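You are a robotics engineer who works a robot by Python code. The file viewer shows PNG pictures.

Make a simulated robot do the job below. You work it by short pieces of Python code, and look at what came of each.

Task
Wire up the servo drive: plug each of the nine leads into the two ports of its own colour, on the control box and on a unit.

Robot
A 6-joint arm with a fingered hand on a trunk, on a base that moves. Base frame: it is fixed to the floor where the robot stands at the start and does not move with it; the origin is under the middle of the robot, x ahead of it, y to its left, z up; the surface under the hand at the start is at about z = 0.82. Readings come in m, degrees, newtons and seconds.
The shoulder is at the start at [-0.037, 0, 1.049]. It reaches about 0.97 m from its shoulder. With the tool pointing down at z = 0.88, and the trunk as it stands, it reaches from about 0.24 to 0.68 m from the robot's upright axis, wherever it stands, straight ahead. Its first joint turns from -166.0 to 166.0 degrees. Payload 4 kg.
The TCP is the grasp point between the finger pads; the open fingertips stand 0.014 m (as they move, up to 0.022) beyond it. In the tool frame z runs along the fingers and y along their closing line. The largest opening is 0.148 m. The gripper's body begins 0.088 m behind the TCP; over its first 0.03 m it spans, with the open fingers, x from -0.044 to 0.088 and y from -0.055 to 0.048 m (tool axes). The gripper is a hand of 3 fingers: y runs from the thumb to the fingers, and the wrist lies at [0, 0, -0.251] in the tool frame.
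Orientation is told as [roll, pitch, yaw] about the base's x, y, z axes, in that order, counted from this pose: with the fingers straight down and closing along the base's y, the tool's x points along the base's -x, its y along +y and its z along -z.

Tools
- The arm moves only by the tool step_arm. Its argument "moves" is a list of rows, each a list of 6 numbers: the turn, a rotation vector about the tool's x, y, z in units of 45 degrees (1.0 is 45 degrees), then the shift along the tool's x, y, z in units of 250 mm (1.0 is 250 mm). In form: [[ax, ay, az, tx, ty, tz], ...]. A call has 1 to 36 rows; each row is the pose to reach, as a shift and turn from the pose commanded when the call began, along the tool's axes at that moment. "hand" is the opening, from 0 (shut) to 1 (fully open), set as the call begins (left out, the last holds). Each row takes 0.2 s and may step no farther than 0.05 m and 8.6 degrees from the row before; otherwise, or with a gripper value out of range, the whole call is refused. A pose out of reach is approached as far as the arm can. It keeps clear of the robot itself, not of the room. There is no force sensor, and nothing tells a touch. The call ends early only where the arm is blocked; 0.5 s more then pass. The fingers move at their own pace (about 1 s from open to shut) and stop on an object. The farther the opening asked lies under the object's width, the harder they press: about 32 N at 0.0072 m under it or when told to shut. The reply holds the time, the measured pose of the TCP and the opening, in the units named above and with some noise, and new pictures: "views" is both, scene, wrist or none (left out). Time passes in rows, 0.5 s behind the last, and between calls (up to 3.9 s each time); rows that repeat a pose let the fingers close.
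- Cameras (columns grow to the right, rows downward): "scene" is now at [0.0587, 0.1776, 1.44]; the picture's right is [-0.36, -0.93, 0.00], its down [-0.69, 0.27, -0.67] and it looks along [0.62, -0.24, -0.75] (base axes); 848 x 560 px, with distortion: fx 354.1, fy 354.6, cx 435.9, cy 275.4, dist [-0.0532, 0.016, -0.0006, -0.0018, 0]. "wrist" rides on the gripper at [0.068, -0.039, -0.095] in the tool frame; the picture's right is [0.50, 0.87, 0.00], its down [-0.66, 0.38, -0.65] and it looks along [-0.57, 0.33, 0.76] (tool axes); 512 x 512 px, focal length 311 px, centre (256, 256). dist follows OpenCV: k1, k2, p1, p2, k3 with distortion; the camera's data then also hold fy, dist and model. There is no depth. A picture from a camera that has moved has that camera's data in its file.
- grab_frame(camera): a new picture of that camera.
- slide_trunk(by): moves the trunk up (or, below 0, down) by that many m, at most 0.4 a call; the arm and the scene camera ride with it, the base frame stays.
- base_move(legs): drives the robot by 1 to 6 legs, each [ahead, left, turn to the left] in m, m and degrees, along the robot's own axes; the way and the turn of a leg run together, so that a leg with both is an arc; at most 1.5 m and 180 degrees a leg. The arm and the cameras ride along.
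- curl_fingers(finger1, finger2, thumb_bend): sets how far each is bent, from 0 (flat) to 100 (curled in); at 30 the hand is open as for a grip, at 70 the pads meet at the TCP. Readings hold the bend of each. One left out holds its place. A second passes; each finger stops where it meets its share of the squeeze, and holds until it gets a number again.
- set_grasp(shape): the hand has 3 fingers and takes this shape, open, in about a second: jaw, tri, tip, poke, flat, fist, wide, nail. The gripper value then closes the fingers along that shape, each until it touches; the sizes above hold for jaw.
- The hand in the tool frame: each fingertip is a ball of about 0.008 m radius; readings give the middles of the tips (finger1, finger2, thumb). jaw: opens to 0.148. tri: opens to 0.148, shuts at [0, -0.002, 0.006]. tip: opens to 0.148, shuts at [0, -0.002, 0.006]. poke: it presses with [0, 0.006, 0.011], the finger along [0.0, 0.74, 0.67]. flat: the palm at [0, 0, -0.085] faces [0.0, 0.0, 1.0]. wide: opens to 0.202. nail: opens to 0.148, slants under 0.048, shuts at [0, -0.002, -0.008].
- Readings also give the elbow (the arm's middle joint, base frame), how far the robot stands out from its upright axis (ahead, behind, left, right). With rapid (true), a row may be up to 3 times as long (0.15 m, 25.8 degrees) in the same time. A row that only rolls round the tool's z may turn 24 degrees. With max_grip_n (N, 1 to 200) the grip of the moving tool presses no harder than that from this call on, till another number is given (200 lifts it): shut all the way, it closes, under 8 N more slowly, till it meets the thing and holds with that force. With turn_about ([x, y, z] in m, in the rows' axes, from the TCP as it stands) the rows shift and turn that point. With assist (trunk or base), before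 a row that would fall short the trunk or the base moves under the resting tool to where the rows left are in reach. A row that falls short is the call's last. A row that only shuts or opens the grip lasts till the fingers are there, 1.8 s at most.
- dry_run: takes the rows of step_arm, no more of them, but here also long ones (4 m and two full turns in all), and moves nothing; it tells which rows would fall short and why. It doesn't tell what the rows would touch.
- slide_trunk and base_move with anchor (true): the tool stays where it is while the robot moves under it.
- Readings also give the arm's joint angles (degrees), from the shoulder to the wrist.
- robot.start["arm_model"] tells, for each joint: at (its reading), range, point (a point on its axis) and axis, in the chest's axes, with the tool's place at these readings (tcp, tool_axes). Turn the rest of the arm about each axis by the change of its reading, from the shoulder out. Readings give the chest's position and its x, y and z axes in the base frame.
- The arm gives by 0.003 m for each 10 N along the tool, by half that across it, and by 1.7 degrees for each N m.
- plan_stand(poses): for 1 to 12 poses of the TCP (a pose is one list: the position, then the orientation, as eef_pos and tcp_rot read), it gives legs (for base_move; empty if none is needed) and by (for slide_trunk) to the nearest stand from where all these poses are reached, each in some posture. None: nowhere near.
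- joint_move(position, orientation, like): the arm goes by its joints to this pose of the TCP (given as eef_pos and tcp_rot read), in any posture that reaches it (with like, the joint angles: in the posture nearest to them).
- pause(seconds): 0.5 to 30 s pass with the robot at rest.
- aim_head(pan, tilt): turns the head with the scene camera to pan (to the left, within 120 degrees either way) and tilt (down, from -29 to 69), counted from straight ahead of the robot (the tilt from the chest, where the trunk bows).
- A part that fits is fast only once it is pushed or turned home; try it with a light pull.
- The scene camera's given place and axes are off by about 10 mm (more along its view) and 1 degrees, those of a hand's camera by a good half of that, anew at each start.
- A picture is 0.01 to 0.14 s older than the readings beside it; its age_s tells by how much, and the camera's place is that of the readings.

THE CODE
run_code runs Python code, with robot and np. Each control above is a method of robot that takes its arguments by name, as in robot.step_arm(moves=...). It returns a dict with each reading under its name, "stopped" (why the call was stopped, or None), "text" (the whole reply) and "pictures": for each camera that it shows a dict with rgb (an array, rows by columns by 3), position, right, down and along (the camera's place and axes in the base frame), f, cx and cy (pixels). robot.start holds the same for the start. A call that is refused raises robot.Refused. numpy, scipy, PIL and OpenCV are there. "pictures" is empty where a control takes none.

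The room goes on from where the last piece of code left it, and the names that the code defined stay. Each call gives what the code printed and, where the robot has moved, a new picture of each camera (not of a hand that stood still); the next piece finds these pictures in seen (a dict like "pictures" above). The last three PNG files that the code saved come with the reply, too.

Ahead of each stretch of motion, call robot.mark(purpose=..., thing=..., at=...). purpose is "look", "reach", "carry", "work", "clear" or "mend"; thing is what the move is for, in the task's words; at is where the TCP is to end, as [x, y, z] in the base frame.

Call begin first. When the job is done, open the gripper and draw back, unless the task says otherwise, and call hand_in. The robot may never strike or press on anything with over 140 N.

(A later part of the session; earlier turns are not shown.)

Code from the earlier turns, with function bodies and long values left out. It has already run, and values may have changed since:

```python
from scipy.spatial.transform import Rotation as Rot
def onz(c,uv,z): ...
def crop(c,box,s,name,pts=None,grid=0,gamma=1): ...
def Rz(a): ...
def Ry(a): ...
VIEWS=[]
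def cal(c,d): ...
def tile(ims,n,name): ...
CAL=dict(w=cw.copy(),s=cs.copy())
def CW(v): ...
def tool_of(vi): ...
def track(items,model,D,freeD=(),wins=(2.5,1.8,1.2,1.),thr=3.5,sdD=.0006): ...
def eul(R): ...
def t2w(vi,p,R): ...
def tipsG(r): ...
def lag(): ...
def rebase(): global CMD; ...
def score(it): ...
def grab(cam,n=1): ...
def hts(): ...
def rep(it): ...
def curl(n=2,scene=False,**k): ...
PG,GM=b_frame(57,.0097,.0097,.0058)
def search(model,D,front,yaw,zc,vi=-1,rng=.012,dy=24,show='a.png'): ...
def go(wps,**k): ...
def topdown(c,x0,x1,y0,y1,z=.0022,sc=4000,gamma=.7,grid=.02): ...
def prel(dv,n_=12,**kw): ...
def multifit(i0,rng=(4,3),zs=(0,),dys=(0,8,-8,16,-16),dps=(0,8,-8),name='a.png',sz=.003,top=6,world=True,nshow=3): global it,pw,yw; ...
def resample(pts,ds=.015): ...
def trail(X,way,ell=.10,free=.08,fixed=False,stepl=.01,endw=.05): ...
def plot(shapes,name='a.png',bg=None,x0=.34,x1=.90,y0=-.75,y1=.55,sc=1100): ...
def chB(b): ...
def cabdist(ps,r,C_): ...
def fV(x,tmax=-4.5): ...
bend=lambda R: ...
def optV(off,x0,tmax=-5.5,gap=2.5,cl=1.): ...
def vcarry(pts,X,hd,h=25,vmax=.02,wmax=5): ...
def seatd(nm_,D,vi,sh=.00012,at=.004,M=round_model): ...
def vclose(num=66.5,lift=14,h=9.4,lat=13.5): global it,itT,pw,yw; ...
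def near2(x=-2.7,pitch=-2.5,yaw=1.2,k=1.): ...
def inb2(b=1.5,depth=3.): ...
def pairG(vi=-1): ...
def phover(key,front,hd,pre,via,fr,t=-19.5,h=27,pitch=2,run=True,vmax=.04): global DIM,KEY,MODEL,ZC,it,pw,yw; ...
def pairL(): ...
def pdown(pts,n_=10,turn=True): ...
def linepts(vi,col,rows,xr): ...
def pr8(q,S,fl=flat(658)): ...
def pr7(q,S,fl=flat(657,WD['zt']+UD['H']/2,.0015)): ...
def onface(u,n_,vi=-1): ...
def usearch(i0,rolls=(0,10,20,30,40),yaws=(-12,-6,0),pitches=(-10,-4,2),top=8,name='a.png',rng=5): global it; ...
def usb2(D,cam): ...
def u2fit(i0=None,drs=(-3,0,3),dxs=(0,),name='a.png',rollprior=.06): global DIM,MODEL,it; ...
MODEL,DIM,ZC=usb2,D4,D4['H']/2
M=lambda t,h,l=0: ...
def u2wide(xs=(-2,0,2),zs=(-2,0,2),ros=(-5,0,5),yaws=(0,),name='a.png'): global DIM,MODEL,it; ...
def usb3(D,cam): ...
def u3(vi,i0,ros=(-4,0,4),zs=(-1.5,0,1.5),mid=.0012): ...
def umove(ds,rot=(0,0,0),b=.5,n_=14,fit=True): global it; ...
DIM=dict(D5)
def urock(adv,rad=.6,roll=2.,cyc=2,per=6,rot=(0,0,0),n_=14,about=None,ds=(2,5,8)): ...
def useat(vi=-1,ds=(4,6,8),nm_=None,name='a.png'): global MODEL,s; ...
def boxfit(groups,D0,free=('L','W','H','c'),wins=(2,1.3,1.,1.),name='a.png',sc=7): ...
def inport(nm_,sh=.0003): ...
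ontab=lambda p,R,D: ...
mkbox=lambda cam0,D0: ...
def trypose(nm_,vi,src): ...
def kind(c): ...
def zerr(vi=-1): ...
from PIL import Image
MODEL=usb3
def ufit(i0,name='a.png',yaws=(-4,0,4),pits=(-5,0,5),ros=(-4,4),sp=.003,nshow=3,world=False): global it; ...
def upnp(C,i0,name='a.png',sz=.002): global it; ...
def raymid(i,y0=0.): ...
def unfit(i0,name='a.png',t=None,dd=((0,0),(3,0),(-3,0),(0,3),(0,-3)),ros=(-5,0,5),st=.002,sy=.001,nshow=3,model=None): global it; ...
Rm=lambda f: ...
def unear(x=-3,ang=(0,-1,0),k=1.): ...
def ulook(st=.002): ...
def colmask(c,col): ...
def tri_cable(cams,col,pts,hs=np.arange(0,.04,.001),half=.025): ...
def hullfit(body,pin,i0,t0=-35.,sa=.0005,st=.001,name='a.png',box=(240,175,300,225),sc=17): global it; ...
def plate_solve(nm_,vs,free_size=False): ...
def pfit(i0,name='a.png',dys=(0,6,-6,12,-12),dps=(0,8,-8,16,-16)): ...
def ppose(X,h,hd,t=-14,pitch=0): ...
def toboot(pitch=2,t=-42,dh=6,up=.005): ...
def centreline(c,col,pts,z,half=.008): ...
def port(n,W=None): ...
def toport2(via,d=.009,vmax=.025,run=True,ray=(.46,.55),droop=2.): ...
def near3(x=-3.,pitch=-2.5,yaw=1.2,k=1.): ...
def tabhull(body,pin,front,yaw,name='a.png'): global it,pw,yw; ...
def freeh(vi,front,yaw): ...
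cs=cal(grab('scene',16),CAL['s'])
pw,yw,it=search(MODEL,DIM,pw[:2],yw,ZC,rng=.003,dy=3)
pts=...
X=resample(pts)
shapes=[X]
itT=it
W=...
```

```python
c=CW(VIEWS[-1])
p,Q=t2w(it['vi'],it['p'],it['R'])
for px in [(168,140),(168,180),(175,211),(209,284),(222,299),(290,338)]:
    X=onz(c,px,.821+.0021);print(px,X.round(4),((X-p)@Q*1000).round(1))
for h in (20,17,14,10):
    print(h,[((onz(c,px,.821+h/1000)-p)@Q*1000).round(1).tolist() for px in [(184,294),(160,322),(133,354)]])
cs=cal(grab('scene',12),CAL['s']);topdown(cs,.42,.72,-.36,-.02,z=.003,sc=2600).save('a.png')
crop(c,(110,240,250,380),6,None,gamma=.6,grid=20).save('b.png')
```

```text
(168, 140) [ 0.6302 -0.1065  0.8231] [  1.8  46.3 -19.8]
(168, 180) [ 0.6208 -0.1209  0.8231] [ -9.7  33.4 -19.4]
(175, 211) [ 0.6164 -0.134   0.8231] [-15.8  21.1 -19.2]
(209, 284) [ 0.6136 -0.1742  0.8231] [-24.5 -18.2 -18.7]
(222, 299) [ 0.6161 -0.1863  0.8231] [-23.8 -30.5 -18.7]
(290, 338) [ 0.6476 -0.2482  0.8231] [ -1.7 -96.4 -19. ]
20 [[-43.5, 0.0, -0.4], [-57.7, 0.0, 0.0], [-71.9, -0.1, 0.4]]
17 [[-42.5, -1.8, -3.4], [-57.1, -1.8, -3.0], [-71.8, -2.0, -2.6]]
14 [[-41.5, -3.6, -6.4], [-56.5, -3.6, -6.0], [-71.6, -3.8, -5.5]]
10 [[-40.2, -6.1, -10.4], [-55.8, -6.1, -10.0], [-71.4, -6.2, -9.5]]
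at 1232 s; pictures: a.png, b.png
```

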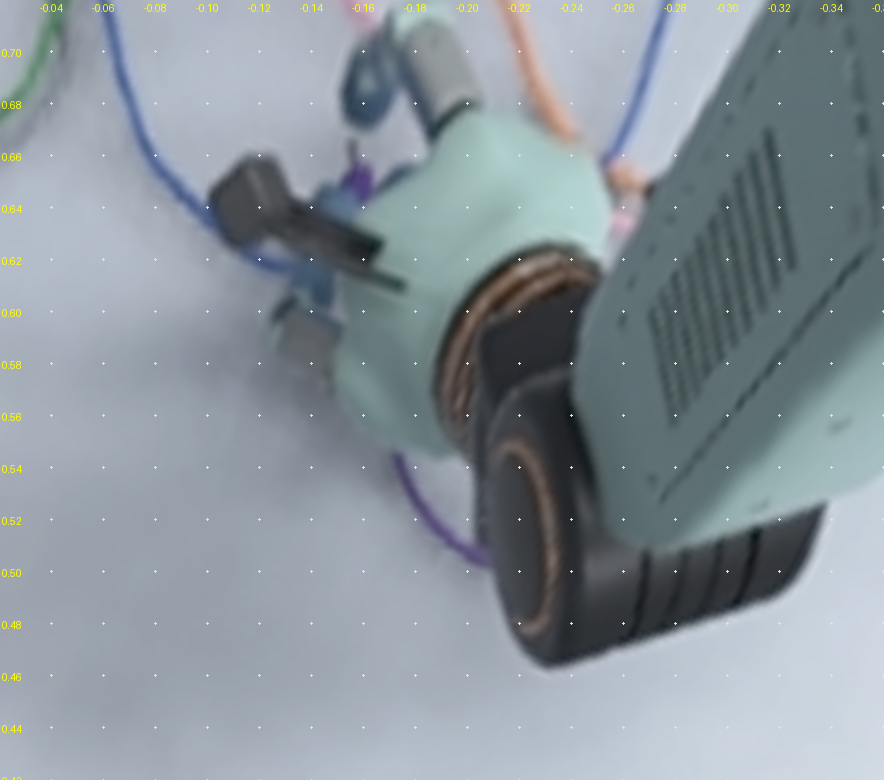

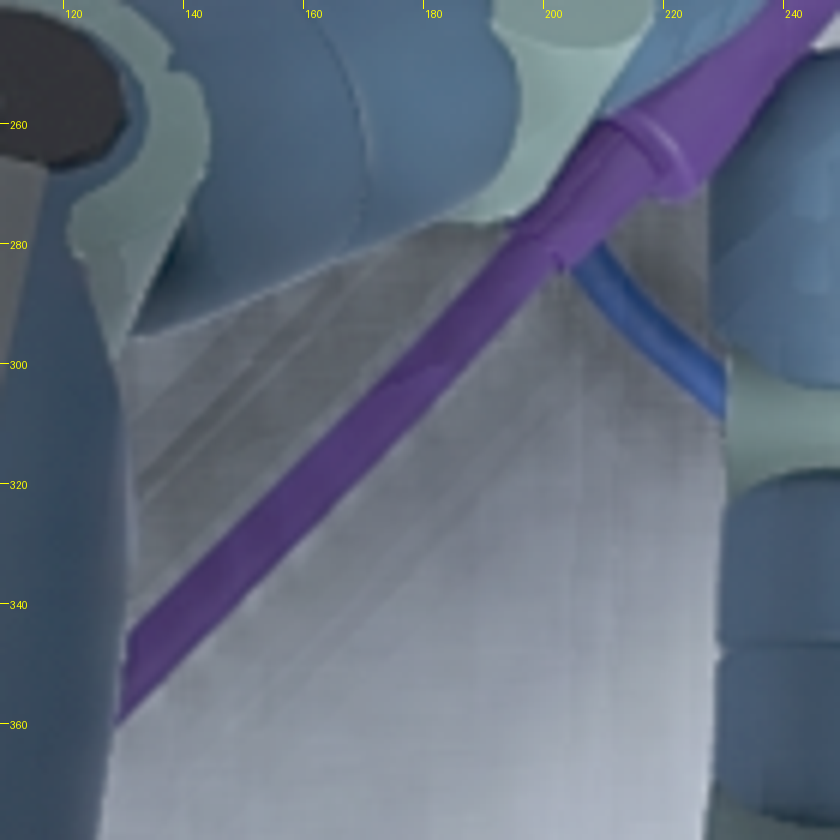

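```python
rebase();prel([(.3,0,-3),(.7,0,-7),(.8,0,-8.8)],n_=2)
curl(finger2=63.5,thumb_bend=63.5,n=12)
multifit(dict(it,vi=len(VIEWS)-1),rng=(3,3),zs=(0,-2,-4),world=False,dys=(0,5,-5,10),dps=(0,6,12))
```

```text
moved [  2.5   0.3 -10.3] asked [ 0.8  0.  -8.8] h [37.  13.5 11.5]
locate 810 {} [0. 0. 0.] [0. 0. 0.] None
bend [62.0, 63.0, 63.0] tips [[14.9, 0.6, 22.9], [-2.9, -18.2, -4.4], [-2.7, 18.3, -4.3]] lag [ 1.7  0.5 -1.5]
59 0.12 axis [[642.1, -153.8, 5.4], [624.2, -155.4, 5.7], [607.3, -156.9, 6.1]] [0.4 1.2 5.1] tips h [37.   9.8  9.7]
59 0.12 axis [[642.2, -153.8, 5.3], [624.2, -155.4, 5.7], [607.3, -156.9, 6.1]] [0.5 1.2 5.1] tips h [37.   9.8  9.7]
52 0.2 axis [[641.4, -153.5, 5.9], [623.5, -155.3, 5.8], [606.6, -157.1, 5.7]] [ 0.3 -0.4  5.9] tips h [37.   9.8  9.7]
810 G [15.3 -1.5 -8.7] [ 0.8  1.  -8.9] n 66 sc 59 med 0.12 f1,f2,th in plug [[-1.3, 2.4, 31.5], [-15.5, -19.3, 4.3], [-20.9, 16.8, 3.8]]
at 1234 s; pictures: scene, wrist, a.png
```

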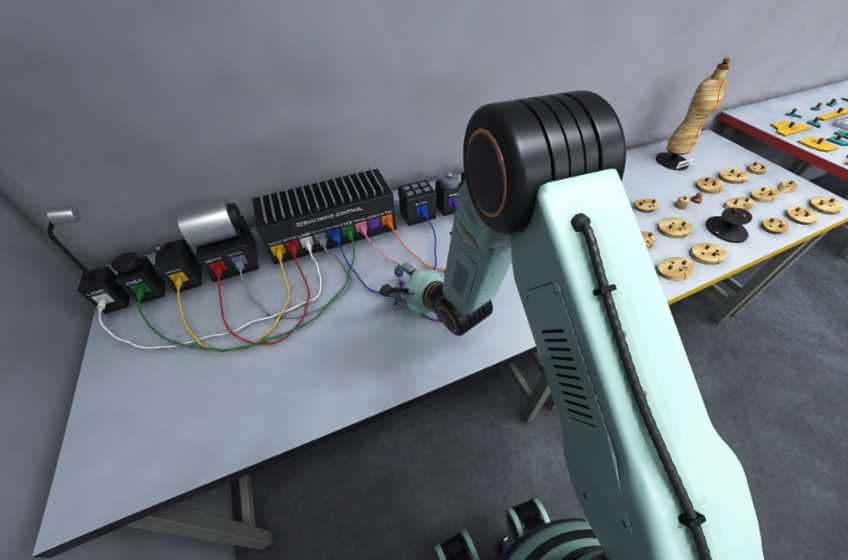

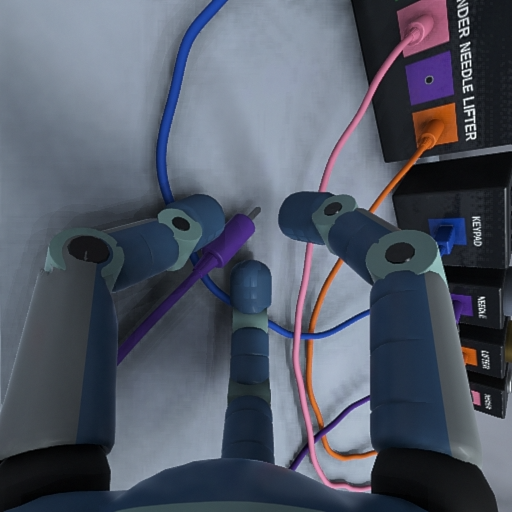

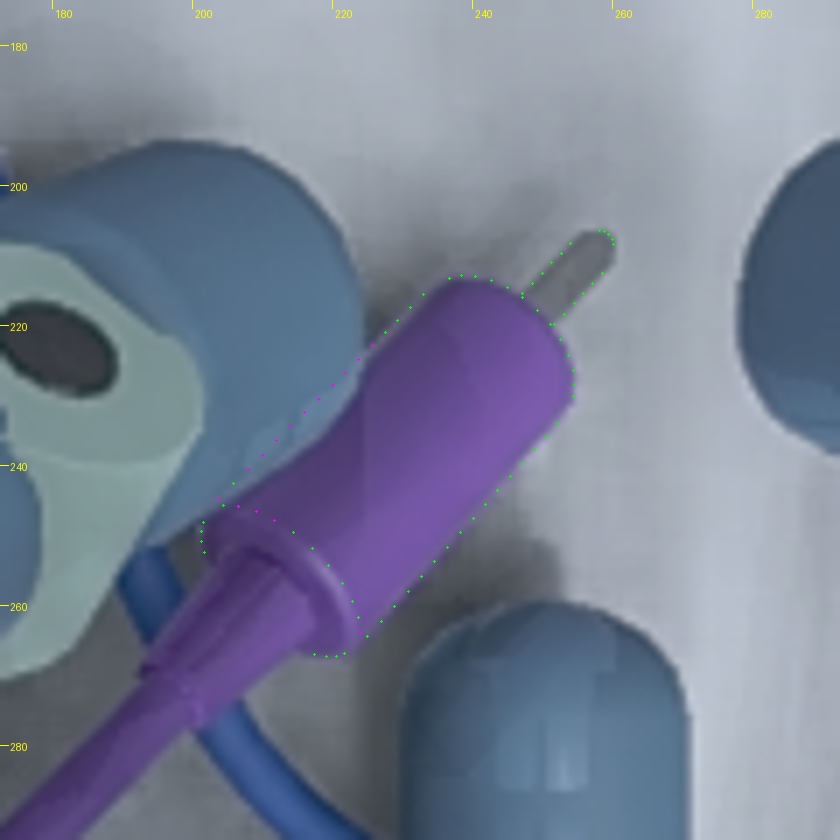

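```python
c=CW(VIEWS[-1])
pw,yw,it=search(MODEL,DIM,pw[:2],yw,ZC,rng=.003,dy=3);rep(it)
p=pw;Q=Rz(yw)
for px in [(162,150),(164,180),(170,200),(193,255),(206,277),(224,299),(285,333)]:
    X=onz(c,px,.821+.0021);print(px,X.round(4),((X-p)@Q*1000).round(1))
print(pairL(),lag())
```

```text
found [ 0.641  -0.1532  0.8275] 5.6 off guess [-1.2  0.5] 0.5 scores [52, 52, 52, 52] med 0.22
810 G [14.3 -0.7 -7.5] [ 0.3 -0.3 -8.3] n 67 sc 52 med 0.22 f1,f2,th in plug [[0.5, 1.5, 30.4], [-14.5, -19.8, 3.3], [-19.6, 16.3, 3.3]]
(162, 150) [ 0.621  -0.1077  0.8231] [-15.5  47.3  -4.4]
(164, 180) [ 0.6153 -0.1179  0.8231] [-22.1  37.7  -4.4]
(170, 200) [ 0.6134 -0.1258  0.8231] [-24.8  30.   -4.4]
(193, 255) [ 0.6104 -0.1511  0.8231] [-30.2   5.1  -4.4]
(206, 277) [ 0.6108 -0.1637  0.8231] [-31.   -7.5  -4.4]
(224, 299) [ 0.6136 -0.1794  0.8231] [-29.8 -23.4  -4.4]
(285, 333) [ 0.6395 -0.2291  0.8231] [ -8.9 -75.4  -4.4]
[[  0.5107   1.53    36.9593]
 [-14.4734 -19.8552   9.7667]
 [-19.5944  16.2639   9.6931]] [ 1.7  0.5 -1.5]
at 1234 s; pictures: a.png
```

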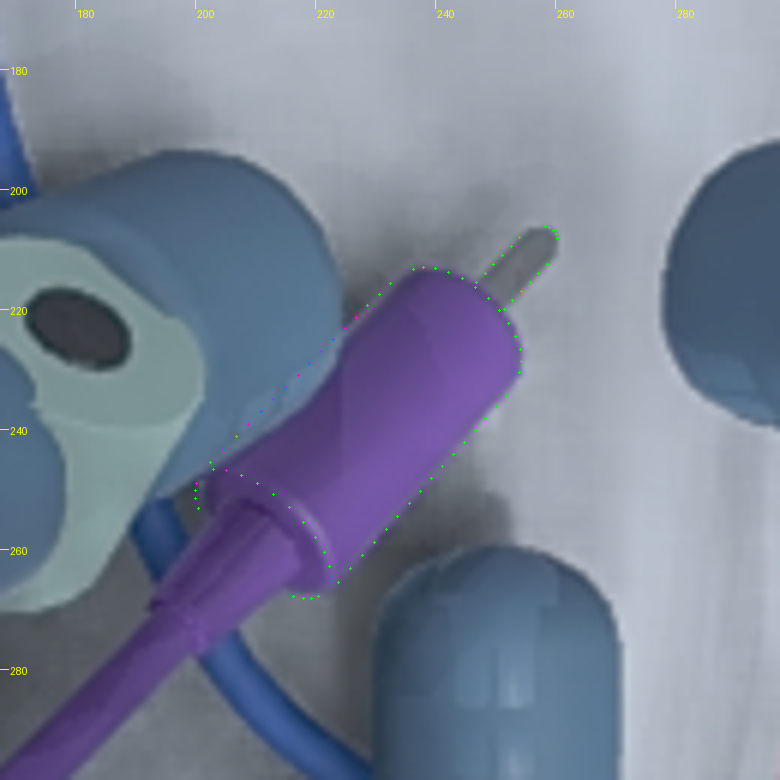

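```python
robot.mark(purpose='mend',thing='purple lead plug',at=[.616,-.156,.834])
yw0=yw;yw=yw0+2
pdown([(-15.5,-.3,9.3),(-14.8,0,8.5)],n_=6)
yw=yw0
curl(finger2=67,thumb_bend=67,n=8)
multifit(it,rng=(2,2),zs=(0,),dys=(0,4,-4),dps=(0,),sz=.001,nshow=1,name=None);itT=it;print(hts())
rebase();prel([(0,0,2),(-1.5,0,5.5),(-6,0,8.5),(-9.5,0,8.5)],n_=10)
pfit(itT,dys=(0,4,-4),dps=(0,5,-5))
c=CW(VIEWS[-1]);crop(c,(150,170,290,310),6,None,gamma=.6,grid=20).save('b.png')
```

```text
clearance mm: {'table': (0.5, 'f2tip', 1)}
[[3.5, 0.1, 37.0], [-14.3, -18.7, 9.7], [-14.3, 17.7, 9.8]] [62.0, 63.0, 63.0]
locate 812 {} [0. 0. 0.] [0. 0. 0.] None
bend [62.0, 67.0, 67.0] tips [[14.9, 0.6, 22.9], [-1.3, -11.5, -1.0], [-0.7, 11.5, -1.5]] lag [ 0.5 -0.4  1.1]
29 0.23 axis [[643.3, -153.3, 7.9], [625.4, -154.7, 7.2], [608.5, -156.0, 6.6]] [-0.1 -2.3  4.6] tips h [36.9 13.  12.5]
812 G [13.8  0.1 -6. ] [-0.1 -2.4 -3.3] n 37 sc 29 med 0.23 f1,f2,th in plug [[2.3, 0.5, 28.9], [-14.2, -12.4, 5.6], [-15.0, 10.6, 5.2]]
[36.9 13.  12.5]
moved [-9.3 -0.  11. ] asked [-9.5  0.   8.5] h [48.  24.2 23.7]
43 0.1 axis [[634.8, -154.7, 19.3], [616.8, -155.5, 19.4], [599.8, -156.3, 19.5]] [-0.2  0.3  2.6] tips h [48.  24.2 23.7]
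43 0.1 axis [[634.7, -154.7, 19.4], [616.8, -155.5, 19.5], [599.8, -156.3, 19.5]] [0.1 0.3 2.5] tips h [48.  24.2 23.7]
813 G [14.4 -0.7 -5.7] [-0.2  0.2 -5.4] n 48 sc 43 med 0.1 f1,f2,th in plug [[0.2, 1.3, 28.6], [-15.3, -12.1, 4.8], [-17.1, 11.0, 4.4]]
[62.0, 68.0, 66.0] [-2.0, 38.6, 0.0, 122.3, -6.7, -46.8, 61.1]
at 1238 s; pictures: scene, wrist, a.png, b.png
```

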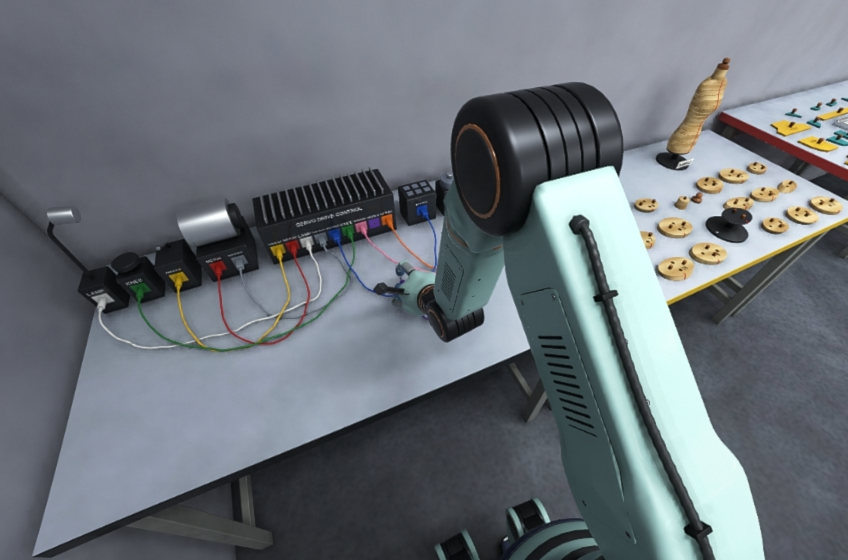

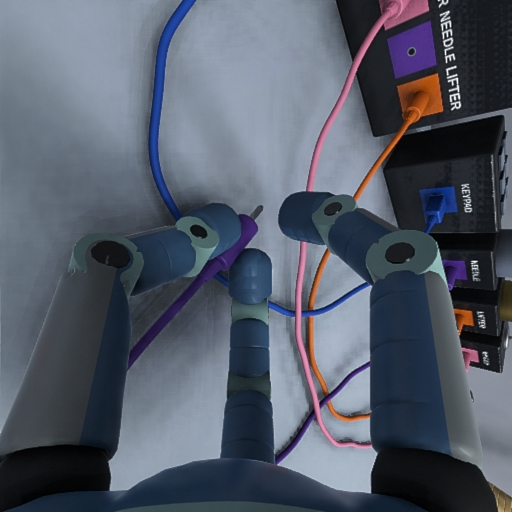

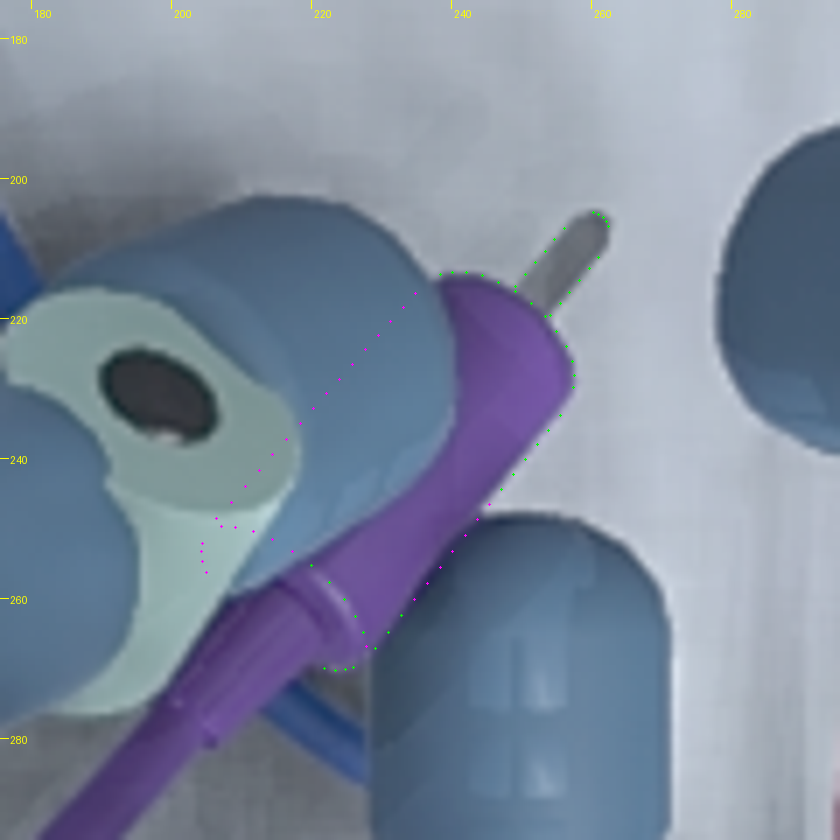

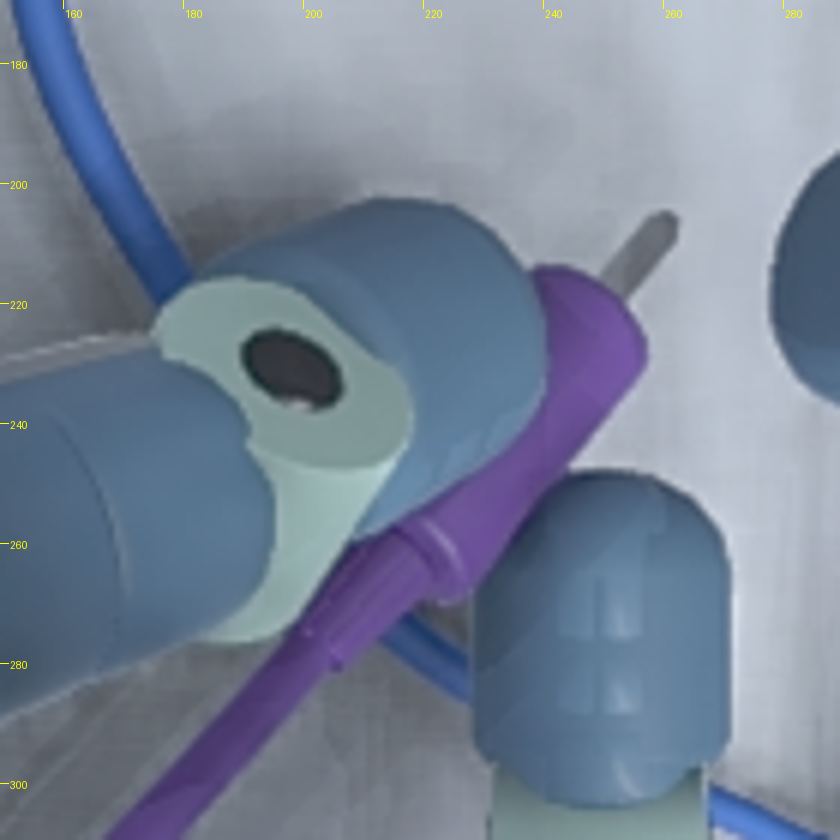

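```python
c=CW(VIEWS[-1])
p,Q=t2w(it['vi'],it['p'],it['R'])
for px in [(156,170),(167,200),(177,216),(217,275),(226,282),(272,304.5)]:
    X=onz(c,px,.821+.0021);print(px,X.round(4),((X-p)@Q*1000).round(1))
print(lag(),hts())
```

```text
(156, 170) [ 0.6187 -0.1139  0.8231] [-14.1  41.6 -17.2]
(167, 200) [ 0.615  -0.1267  0.8231] [-18.4  29.  -17.2]
(177, 216) [ 0.6147 -0.1351  0.8231] [-19.1  20.5 -17.3]
(217, 275) [ 0.6147 -0.1725  0.8231] [-20.8 -16.8 -17.4]
(226, 282) [ 0.6168 -0.1797  0.8231] [-19.  -24.1 -17.4]
(272, 304.5) [ 0.6351 -0.2176  0.8231] [ -2.4 -62.7 -17.4]
[ 0.2 -0.   2.5] [48.  24.2 23.7]
at 1238 s; pictures: none, as the robot has not moved
```

```python
rebase();prel([(0,0,-2.5),(0,0,-5),(0,0,-6)],n_=2)
curl(finger2=64,thumb_bend=64,n=12)
multifit(dict(it,vi=len(VIEWS)-1),rng=(3,3),zs=(0,-2,-4),world=False,dys=(0,5,-5,-10),dps=(0,6,12))
```

```text
moved [-1.4 -1.1 -6. ] asked [ 0  0 -6] h [42.  18.2 17.8]
locate 815 {} [0. 0. 0.] [0. 0. 0.] None
bend [62.0, 64.0, 63.0] tips [[14.9, 0.6, 22.9], [-2.8, -17.2, -3.7], [-3.2, 17.3, -4.9]] lag [-1.4 -1.1  0.2]
55 0.1 axis [[634.0, -153.2, 9.9], [616.1, -154.4, 10.8], [599.1, -155.5, 11.6]] [-0.   2.7  3.7] tips h [42.2 15.6 14.4]
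55 0.09 axis [[634.3, -153.4, 9.6], [616.3, -154.6, 10.4], [599.4, -155.8, 11.1]] [-0.2  2.5  3.9] tips h [42.2 15.6 14.4]
54 0.11 axis [[634.0, -153.2, 9.9], [616.0, -154.3, 10.8], [599.1, -155.4, 11.6]] [-0.1  2.7  3.7] tips h [42.2 15.6 14.4]
815 G [15.3  1.9 -9.3] [-0.1  2.5 -4.1] n 62 sc 55 med 0.1 f1,f2,th in plug [[-1.8, -1.4, 32.2], [-17.0, -20.4, 4.8], [-19.8, 14.0, 3.6]]
at 1240 s; pictures: scene, wrist, a.png
```

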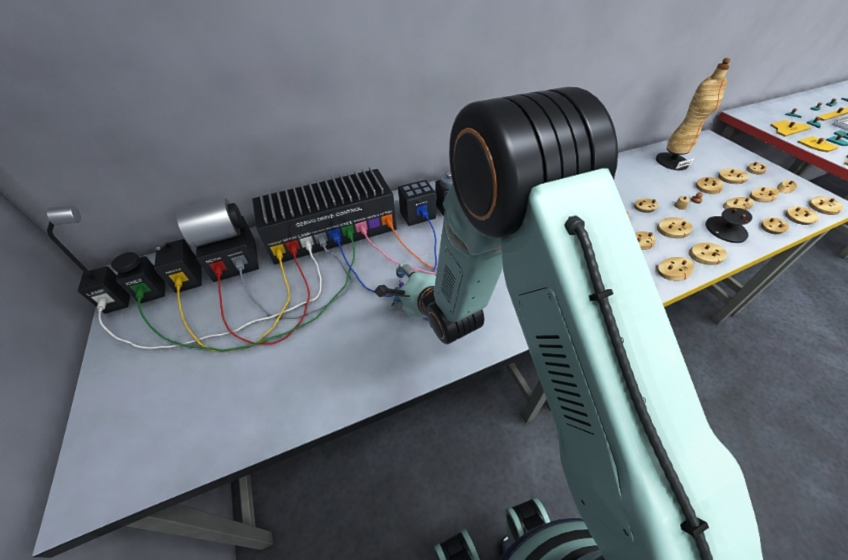

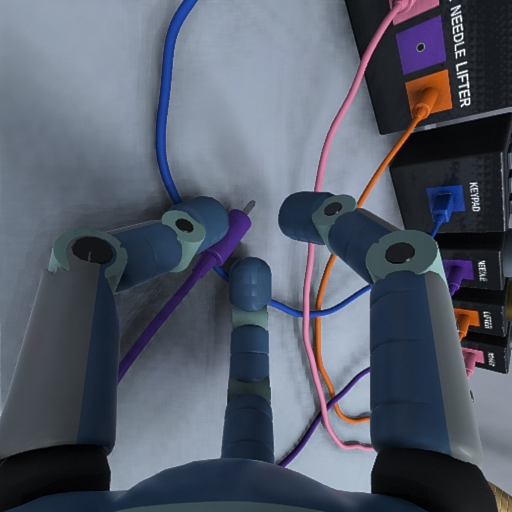

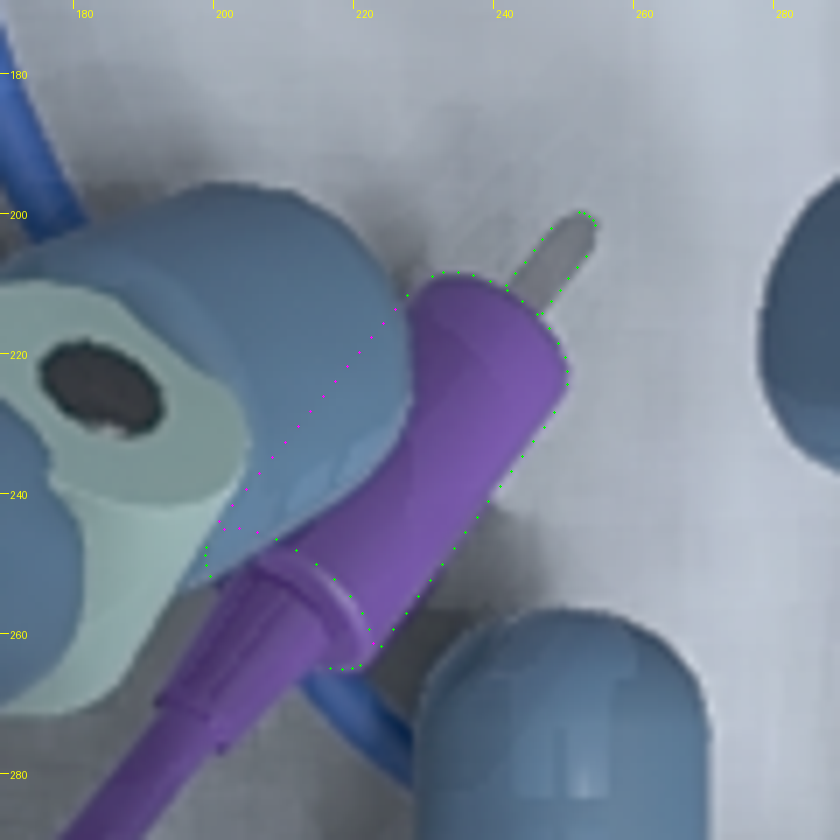

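```python
toboot(pitch=0,dh=7,up=.003)
print(pairL(),hts())
```

```text
clearance mm: {'table': (7.5, 'thtip', 5)}
miss [-2.4  1.1 -1.5] [0.2 0.  0. ] [-4.6, 38.5, 0.0, 127.1, 1.0, -51.4, 59.2] fingers [62.0, 64.0, 63.0] 0.0216 [[19.8, 10.7, 5.8], [-16.8, 10.200000000000001, 5.5], [-0.3, -19.0, 5.1000000000000005]]
locate 817 {} [0. 0. 0.] [0. 0. 0.] None
bend [64.0, 67.0, 67.0] tips [[13.2, 0.7, 19.9], [-0.4, -11.7, -1.5], [-0.6, 12.3, -2.1]] lag [-2.1  1.2 -1.5]
66 0.1 axis [[632.0, -150.0, 9.8], [614.0, -151.4, 10.3], [597.1, -152.6, 10.8]] [0.  1.7 4.3] tips h [38.8 17.4 16.8]
66 0.1 axis [[631.9, -150.0, 9.8], [614.0, -151.3, 10.3], [597.0, -152.6, 10.8]] [-0.   1.7  4.3] tips h [38.8 17.4 16.8]
66 0.1 axis [[631.9, -150.0, 9.8], [614.0, -151.3, 10.3], [597.0, -152.6, 10.8]] [-0.   1.7  4.3] tips h [38.8 17.4 16.8]
817 G [41.4  2.  -9.1] [-0.2  1.7  0.5] n 73 sc 66 med 0.1 f1,f2,th in plug [[-29.1, -1.1, 28.2], [-42.2, -13.3, 6.4], [-42.1, 10.7, 5.9]]
[[-28.2738  -1.1294  38.7886]
 [-41.9179 -13.3293  17.3804]
 [-41.9655  10.6474  16.8365]] [38.8 17.4 16.8]
at 1242 s; pictures: scene, wrist, a.png
```

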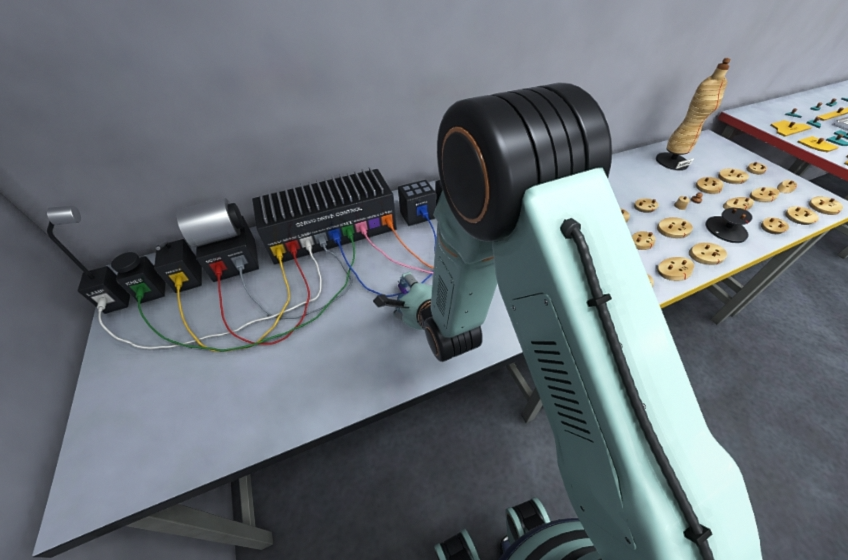

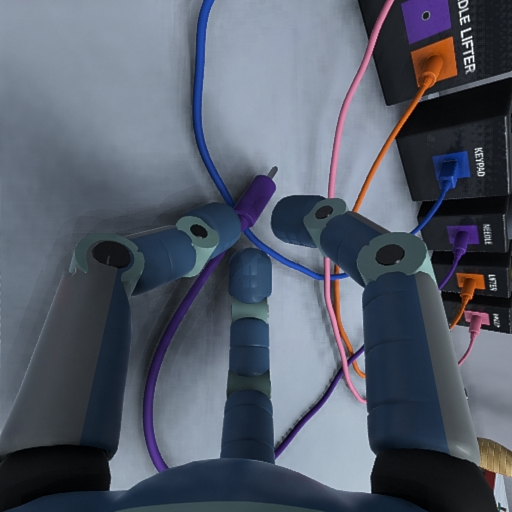

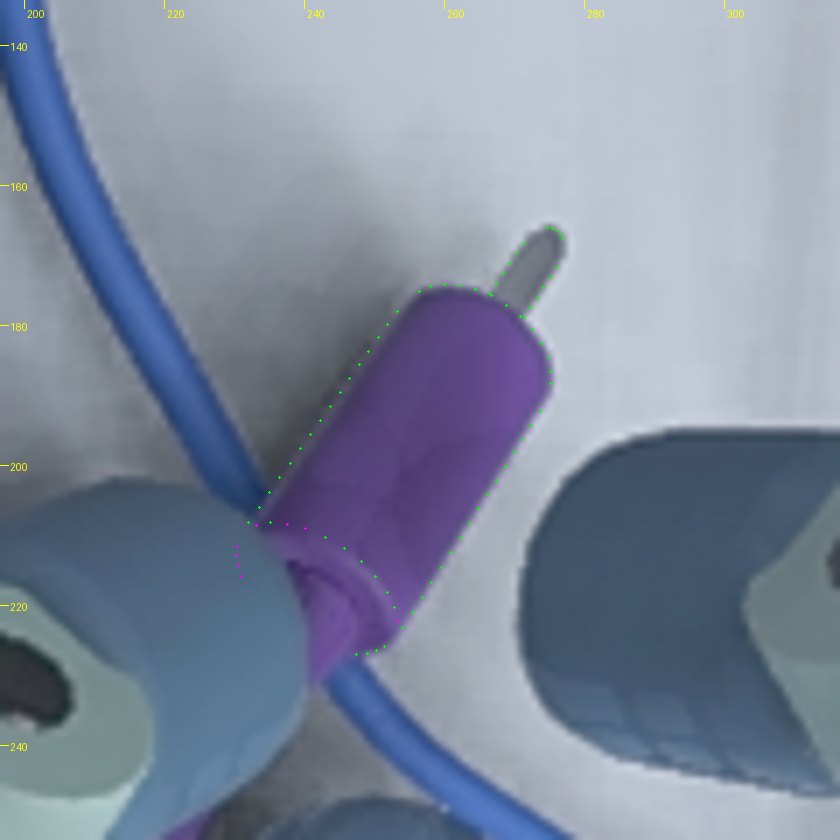

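```python
rebase();prel([(1.2,1.1,-4),(2.3,1.3,-8.4)])
multifit(it,rng=(3,3),zs=(0,),dys=(0,3,-3),dps=(0,3,-3),sz=.001,nshow=2)
print(pairL(),hts(),VIEWS[-1]['r']['bend'],tipsG(VIEWS[-1]['r']))
```

```text
moved [ 4.6  0.9 -9.3] asked [ 2.3  1.3 -8.4] h [29.4  8.   7.5]
57 0.14 axis [[633.5, -149.2, 9.1], [615.5, -150.5, 9.7], [598.6, -151.8, 10.2]] [0.  1.8 4.3] tips h [29.4  8.   7.5]
57 0.14 axis [[633.5, -149.2, 9.1], [615.5, -150.5, 9.7], [598.6, -151.8, 10.2]] [0.  1.8 4.3] tips h [29.4  8.   7.5]
818 G [38.3  1.9 -0.4] [-0.2  1.7  0.5] n 69 sc 57 med 0.14 f1,f2,th in plug [[-25.8, -1.0, 19.5], [-38.8, -13.2, -2.3], [-38.8, 10.8, -2.9]]
[[-25.1808  -0.9872  29.4391]
 [-38.8338 -13.1923   8.0395]
 [-38.8919  10.7844   7.4963]] [29.4  8.   7.5] [64.0, 67.0, 67.0] [[ 13.2   0.7  19.9]
 [ -0.4 -11.7  -1.5]
 [ -0.6  12.3  -2.1]]
at 1243 s; pictures: scene, wrist, a.png
```

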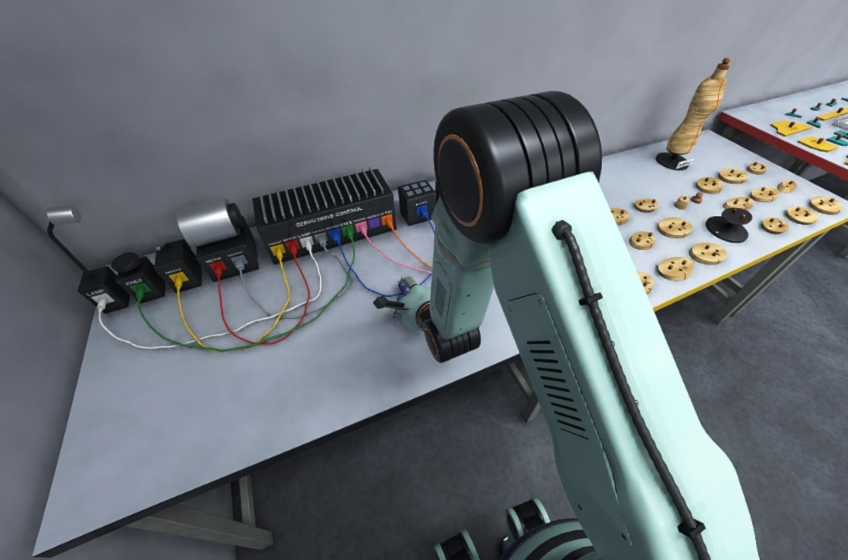

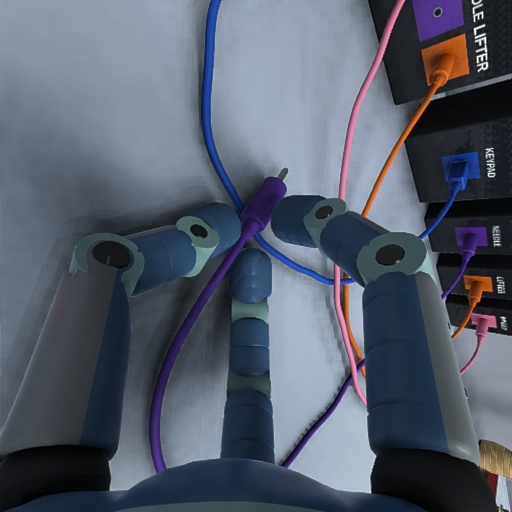

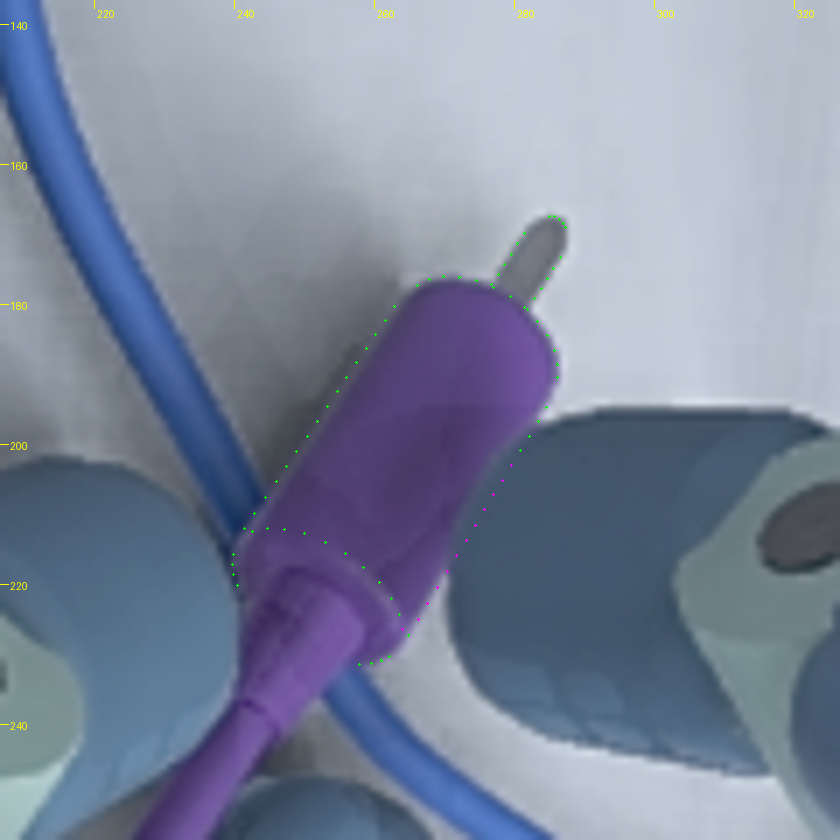

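```python
curl(finger1=70.2,finger2=70.5,thumb_bend=70.3,n=10)
crop(CW(VIEWS[-1]),(170,140,340,310),6,None,gamma=.6,grid=20).save('a.png')
print(hts())
```

```text
locate 819 {} [0. 0. 0.] [0. 0. 0.] None
bend [70.0, 70.0, 69.0] tips [[7.2, -0.7, 10.3], [1.3, -8.0, 0.5], [0.7, 7.6, -0.3]] lag [ 2.3 -0.3 -1. ]
[19.8 10.1  9.3]
at 1245 s; pictures: scene, wrist, a.png
```

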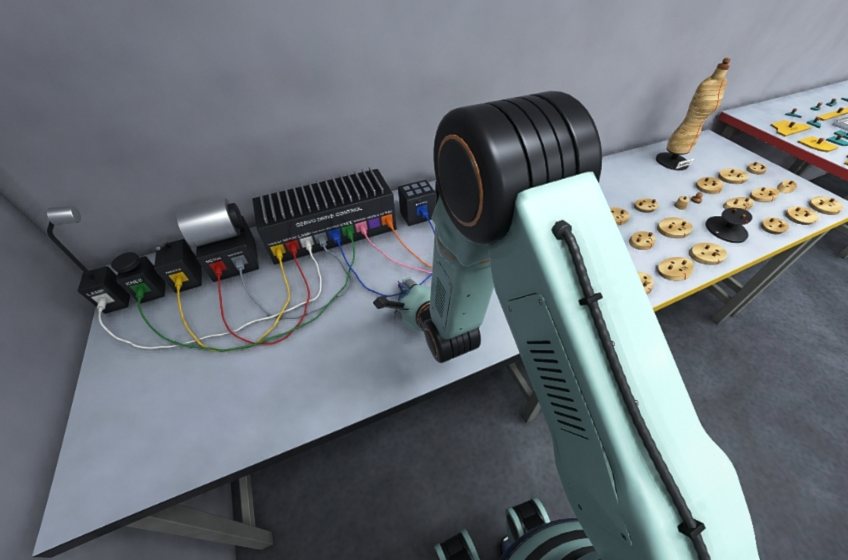

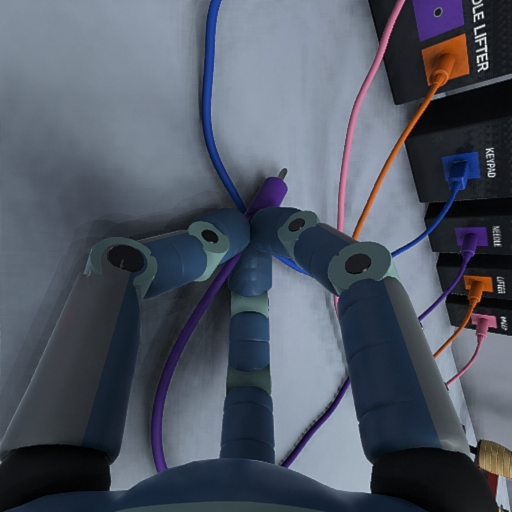

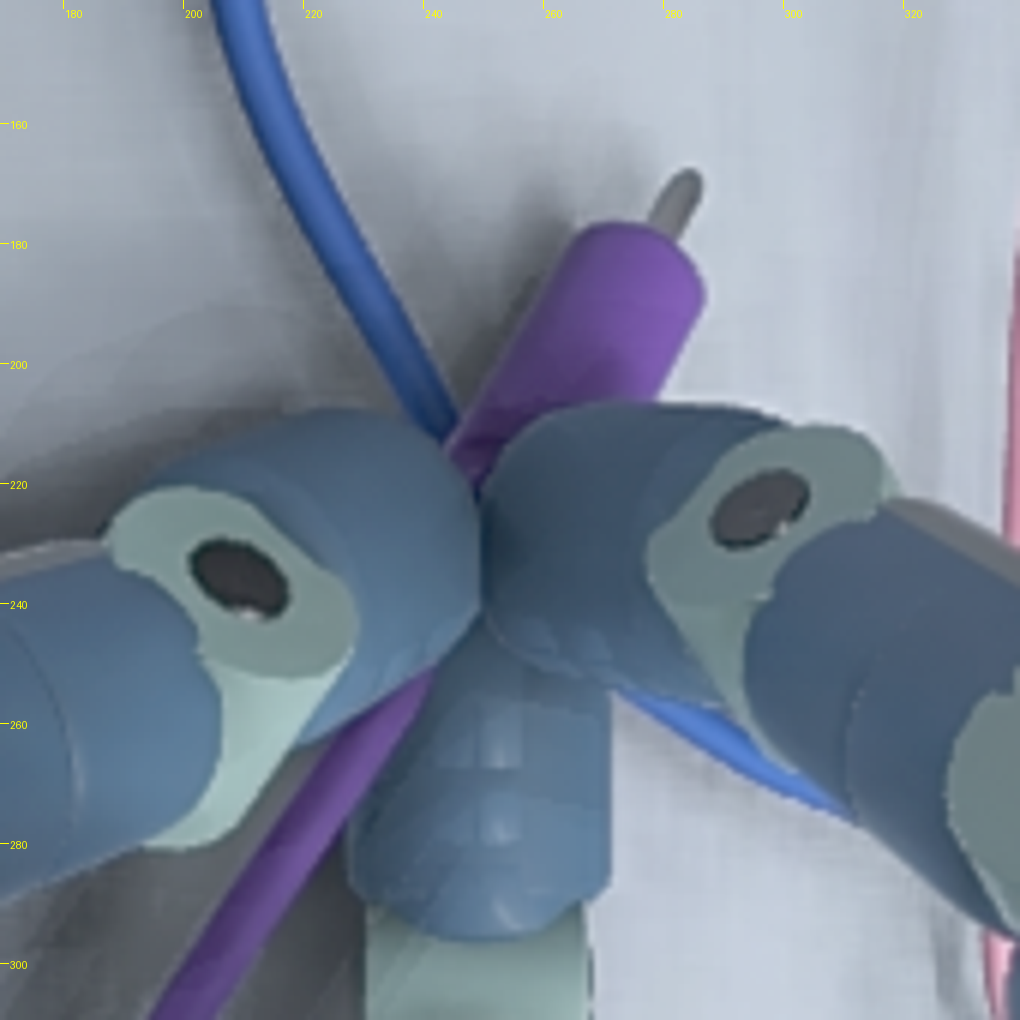

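```python
c=CW(VIEWS[818])
p,Q=t2w(it['vi'],it['p'],it['R'])
for px in [(215,155),(227,183),(239,206),(256,235),(266,246),(283,258)]:
    X=onz(c,px,.821+.0021-.0008);print(px,X.round(4),((X-p)@Q*1000).round(1))
tile([crop(CW(VIEWS[k]),(210,160,300,270),7,None,gamma=.55,grid=10) for k in (790,792,818,819)],4,'a.png')
```

```text
(215, 155) [ 0.617  -0.1197  0.8223] [-13.9  30.6  -8.3]
(227, 183) [ 0.6144 -0.1328  0.8223] [-17.5  17.7  -8.4]
(239, 206) [ 0.6132 -0.1453  0.8223] [-19.6   5.3  -8.5]
(256, 235) [ 0.6126 -0.1636  0.8223] [-21.6 -12.9  -8.5]
(266, 246) [ 0.6143 -0.1732  0.8223] [-20.6 -22.5  -8.5]
(283, 258) [ 0.6202 -0.1882  0.8223] [-15.9 -38.   -8.3]
at 1245 s; pictures: none, as the robot has not moved
```

```python
ims=[crop(CW(VIEWS[k]),(210,160,300,270),5,None,gamma=.55,grid=10) for k in (790,792,818,819)]
o=Image.new('RGB',(sum(i.width for i in ims),ims[0].height));x=0
for i in ims: o.paste(i,(x,0));x+=i.width
o.save('c.png')
```

```text
at 1245 s; pictures: c.png
```

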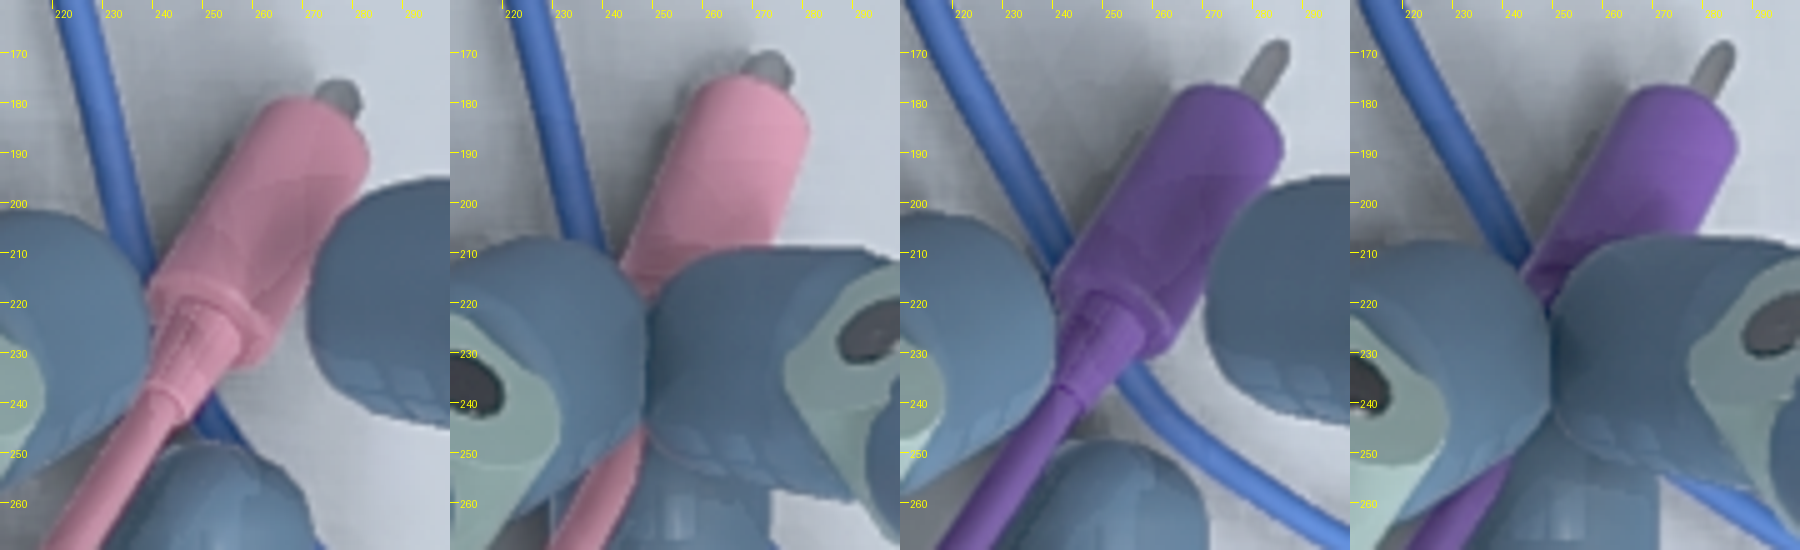

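```python
res=[]
for k,v in enumerate(VIEWS[:803]):
    try: im=v['w']['rgb'][165:215,240:295].astype('f4')
    except Exception: continue
    r,g,b=im[...,0],im[...,1],im[...,2];m=((b>g*1.6)&(r>g*1.15)).sum()
    if m>250 and v['r'].get('bend') and v['r']['bend'][0]>63: res.append((k,int(m),v['r']['bend']))
print(res)
```

```text
[(586, 297, [68.0, 68.0, 60.0]), (587, 290, [68.0, 68.0, 60.0]), (643, 829, [66.0, 66.0, 61.0]), (644, 833, [64.0, 67.0, 67.0]), (645, 904, [64.0, 67.0, 67.0]), (646, 792, [69.0, 68.0, 70.0]), (647, 715, [70.0, 68.0, 70.0]), (648, 1160, [70.0, 68.0, 70.0]), (649, 1227, [70.0, 68.0, 70.0]), (650, 1410, [70.0, 69.0, 70.0]), (651, 1492, [71.0, 70.0, 69.0]), (652, 2152, [70.0, 69.0, 70.0]), (653, 1831, [70.0, 68.0, 70.0]), (654, 1714, [70.0, 68.0, 70.0]), (655, 1725, [69.0, 68.0, 70.0]), (723, 383, [66.0, 68.0, 61.0]), (724, 376, [68.0, 69.0, 60.0]), (725, 351, [68.0, 69.0, 65.0]), (726, 297, [68.0, 67.0, 66.0])]
at 1245 s; pictures: none, as the robot has not moved
```

```python
ims=[crop(CW(VIEWS[k]),(210,160,300,270),5,None,gamma=.55,grid=10) for k in (645,646,818,819)]
o=Image.new('RGB',(sum(i.width for i in ims),ims[0].height));x=0
for i in ims: o.paste(i,(x,0));x+=i.width
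o.save('c.png')
for k in (645,646,790,792,818,819):
    tp,tR=tool_of(k);print(k,((tp+np.array(VIEWS[k]['r']['fingertips'])@tR.T)[:,2]*1000-821).round(1),eul(tR@GM.T),tipsG(VIEWS[k]['r']).tolist())
i=dict(it,vi=645);best=[]
for dp in (0,4,8):
  for dz in (0,-.002,.002):
    for dy in (0,.002,-.002):
        p0=it['p']+it['R']@[0,dy,dz];R0=it['R']@Ry(dp)
        j=dict(vi=645,p=p0,R=R0,prior=lambda q,S,p0=p0,R0=R0:np.r_[(q-p0)/.004,Rot.from_matrix(R0.T@S).as_rotvec()/[.02,.2,.2]]);track([j],MODEL,DIM,wins=(3,2,1.3,1));j['sc']=score(j);best.append(j)
best.sort(key=lambda b:-b['sc'])
for b in best[:3]: rep(b)
```

```text
645 [29.2  8.4  7.8] [ 0.2 -0.  19.3] [[13.3, -0.2, 20.1], [-1.4, -12.3, -0.7], [-0.7, 11.2, -1.3]]
646 [19.   8.4  8.8] [ 0.2 -0.  19.3] [[8.1, -0.5, 10.1], [1.1, -10.0, -0.4], [0.7, 7.5, -0.1]]
790 [31.   8.6  9.3] [ 0.4  0.  21.7] [[13.2, -0.9, 20.2], [-1.1, -12.3, -2.1], [-0.7, 12.4, -1.6]]
792 [20.7 10.7 11. ] [ 0.2  0.  21.6] [[6.2, -0.6, 10.4], [0.8, -7.8, 0.4], [0.8, 7.5, 0.7]]
818 [29.4  8.   7.5] [0.2 0.  3.8] [[13.2, 0.7, 19.9], [-0.4, -11.7, -1.5], [-0.6, 12.3, -2.1]]
819 [19.8 10.1  9.3] [0.2 0.1 3.8] [[7.2, -0.7, 10.3], [1.3, -8.0, 0.5], [0.7, 7.6, -0.3]]
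645 G [41.5 -1.2 -0.5] [-0.2 -0.9 -0.5] n 65 sc 55 med 0.14 f1,f2,th in plug [[-27.9, 0.7, 21.1], [-42.8, -11.4, 0.5], [-42.3, 12.1, -0.0]]
645 G [40.5 -0.5  0.4] [-0.2 -0.8 -1.3] n 67 sc 54 med 0.17 f1,f2,th in plug [[-26.9, -0.3, 20.1], [-41.6, -12.7, -0.5], [-41.5, 10.8, -1.0]]
645 G [41.1 -0.7  0.1] [-0.2 -3.7  0.4] n 66 sc 50 med 0.23 f1,f2,th in plug [[-26.4, 0.7, 21.8], [-42.5, -11.2, 2.0], [-41.7, 12.2, 1.4]]
at 1245 s; pictures: c.png
```

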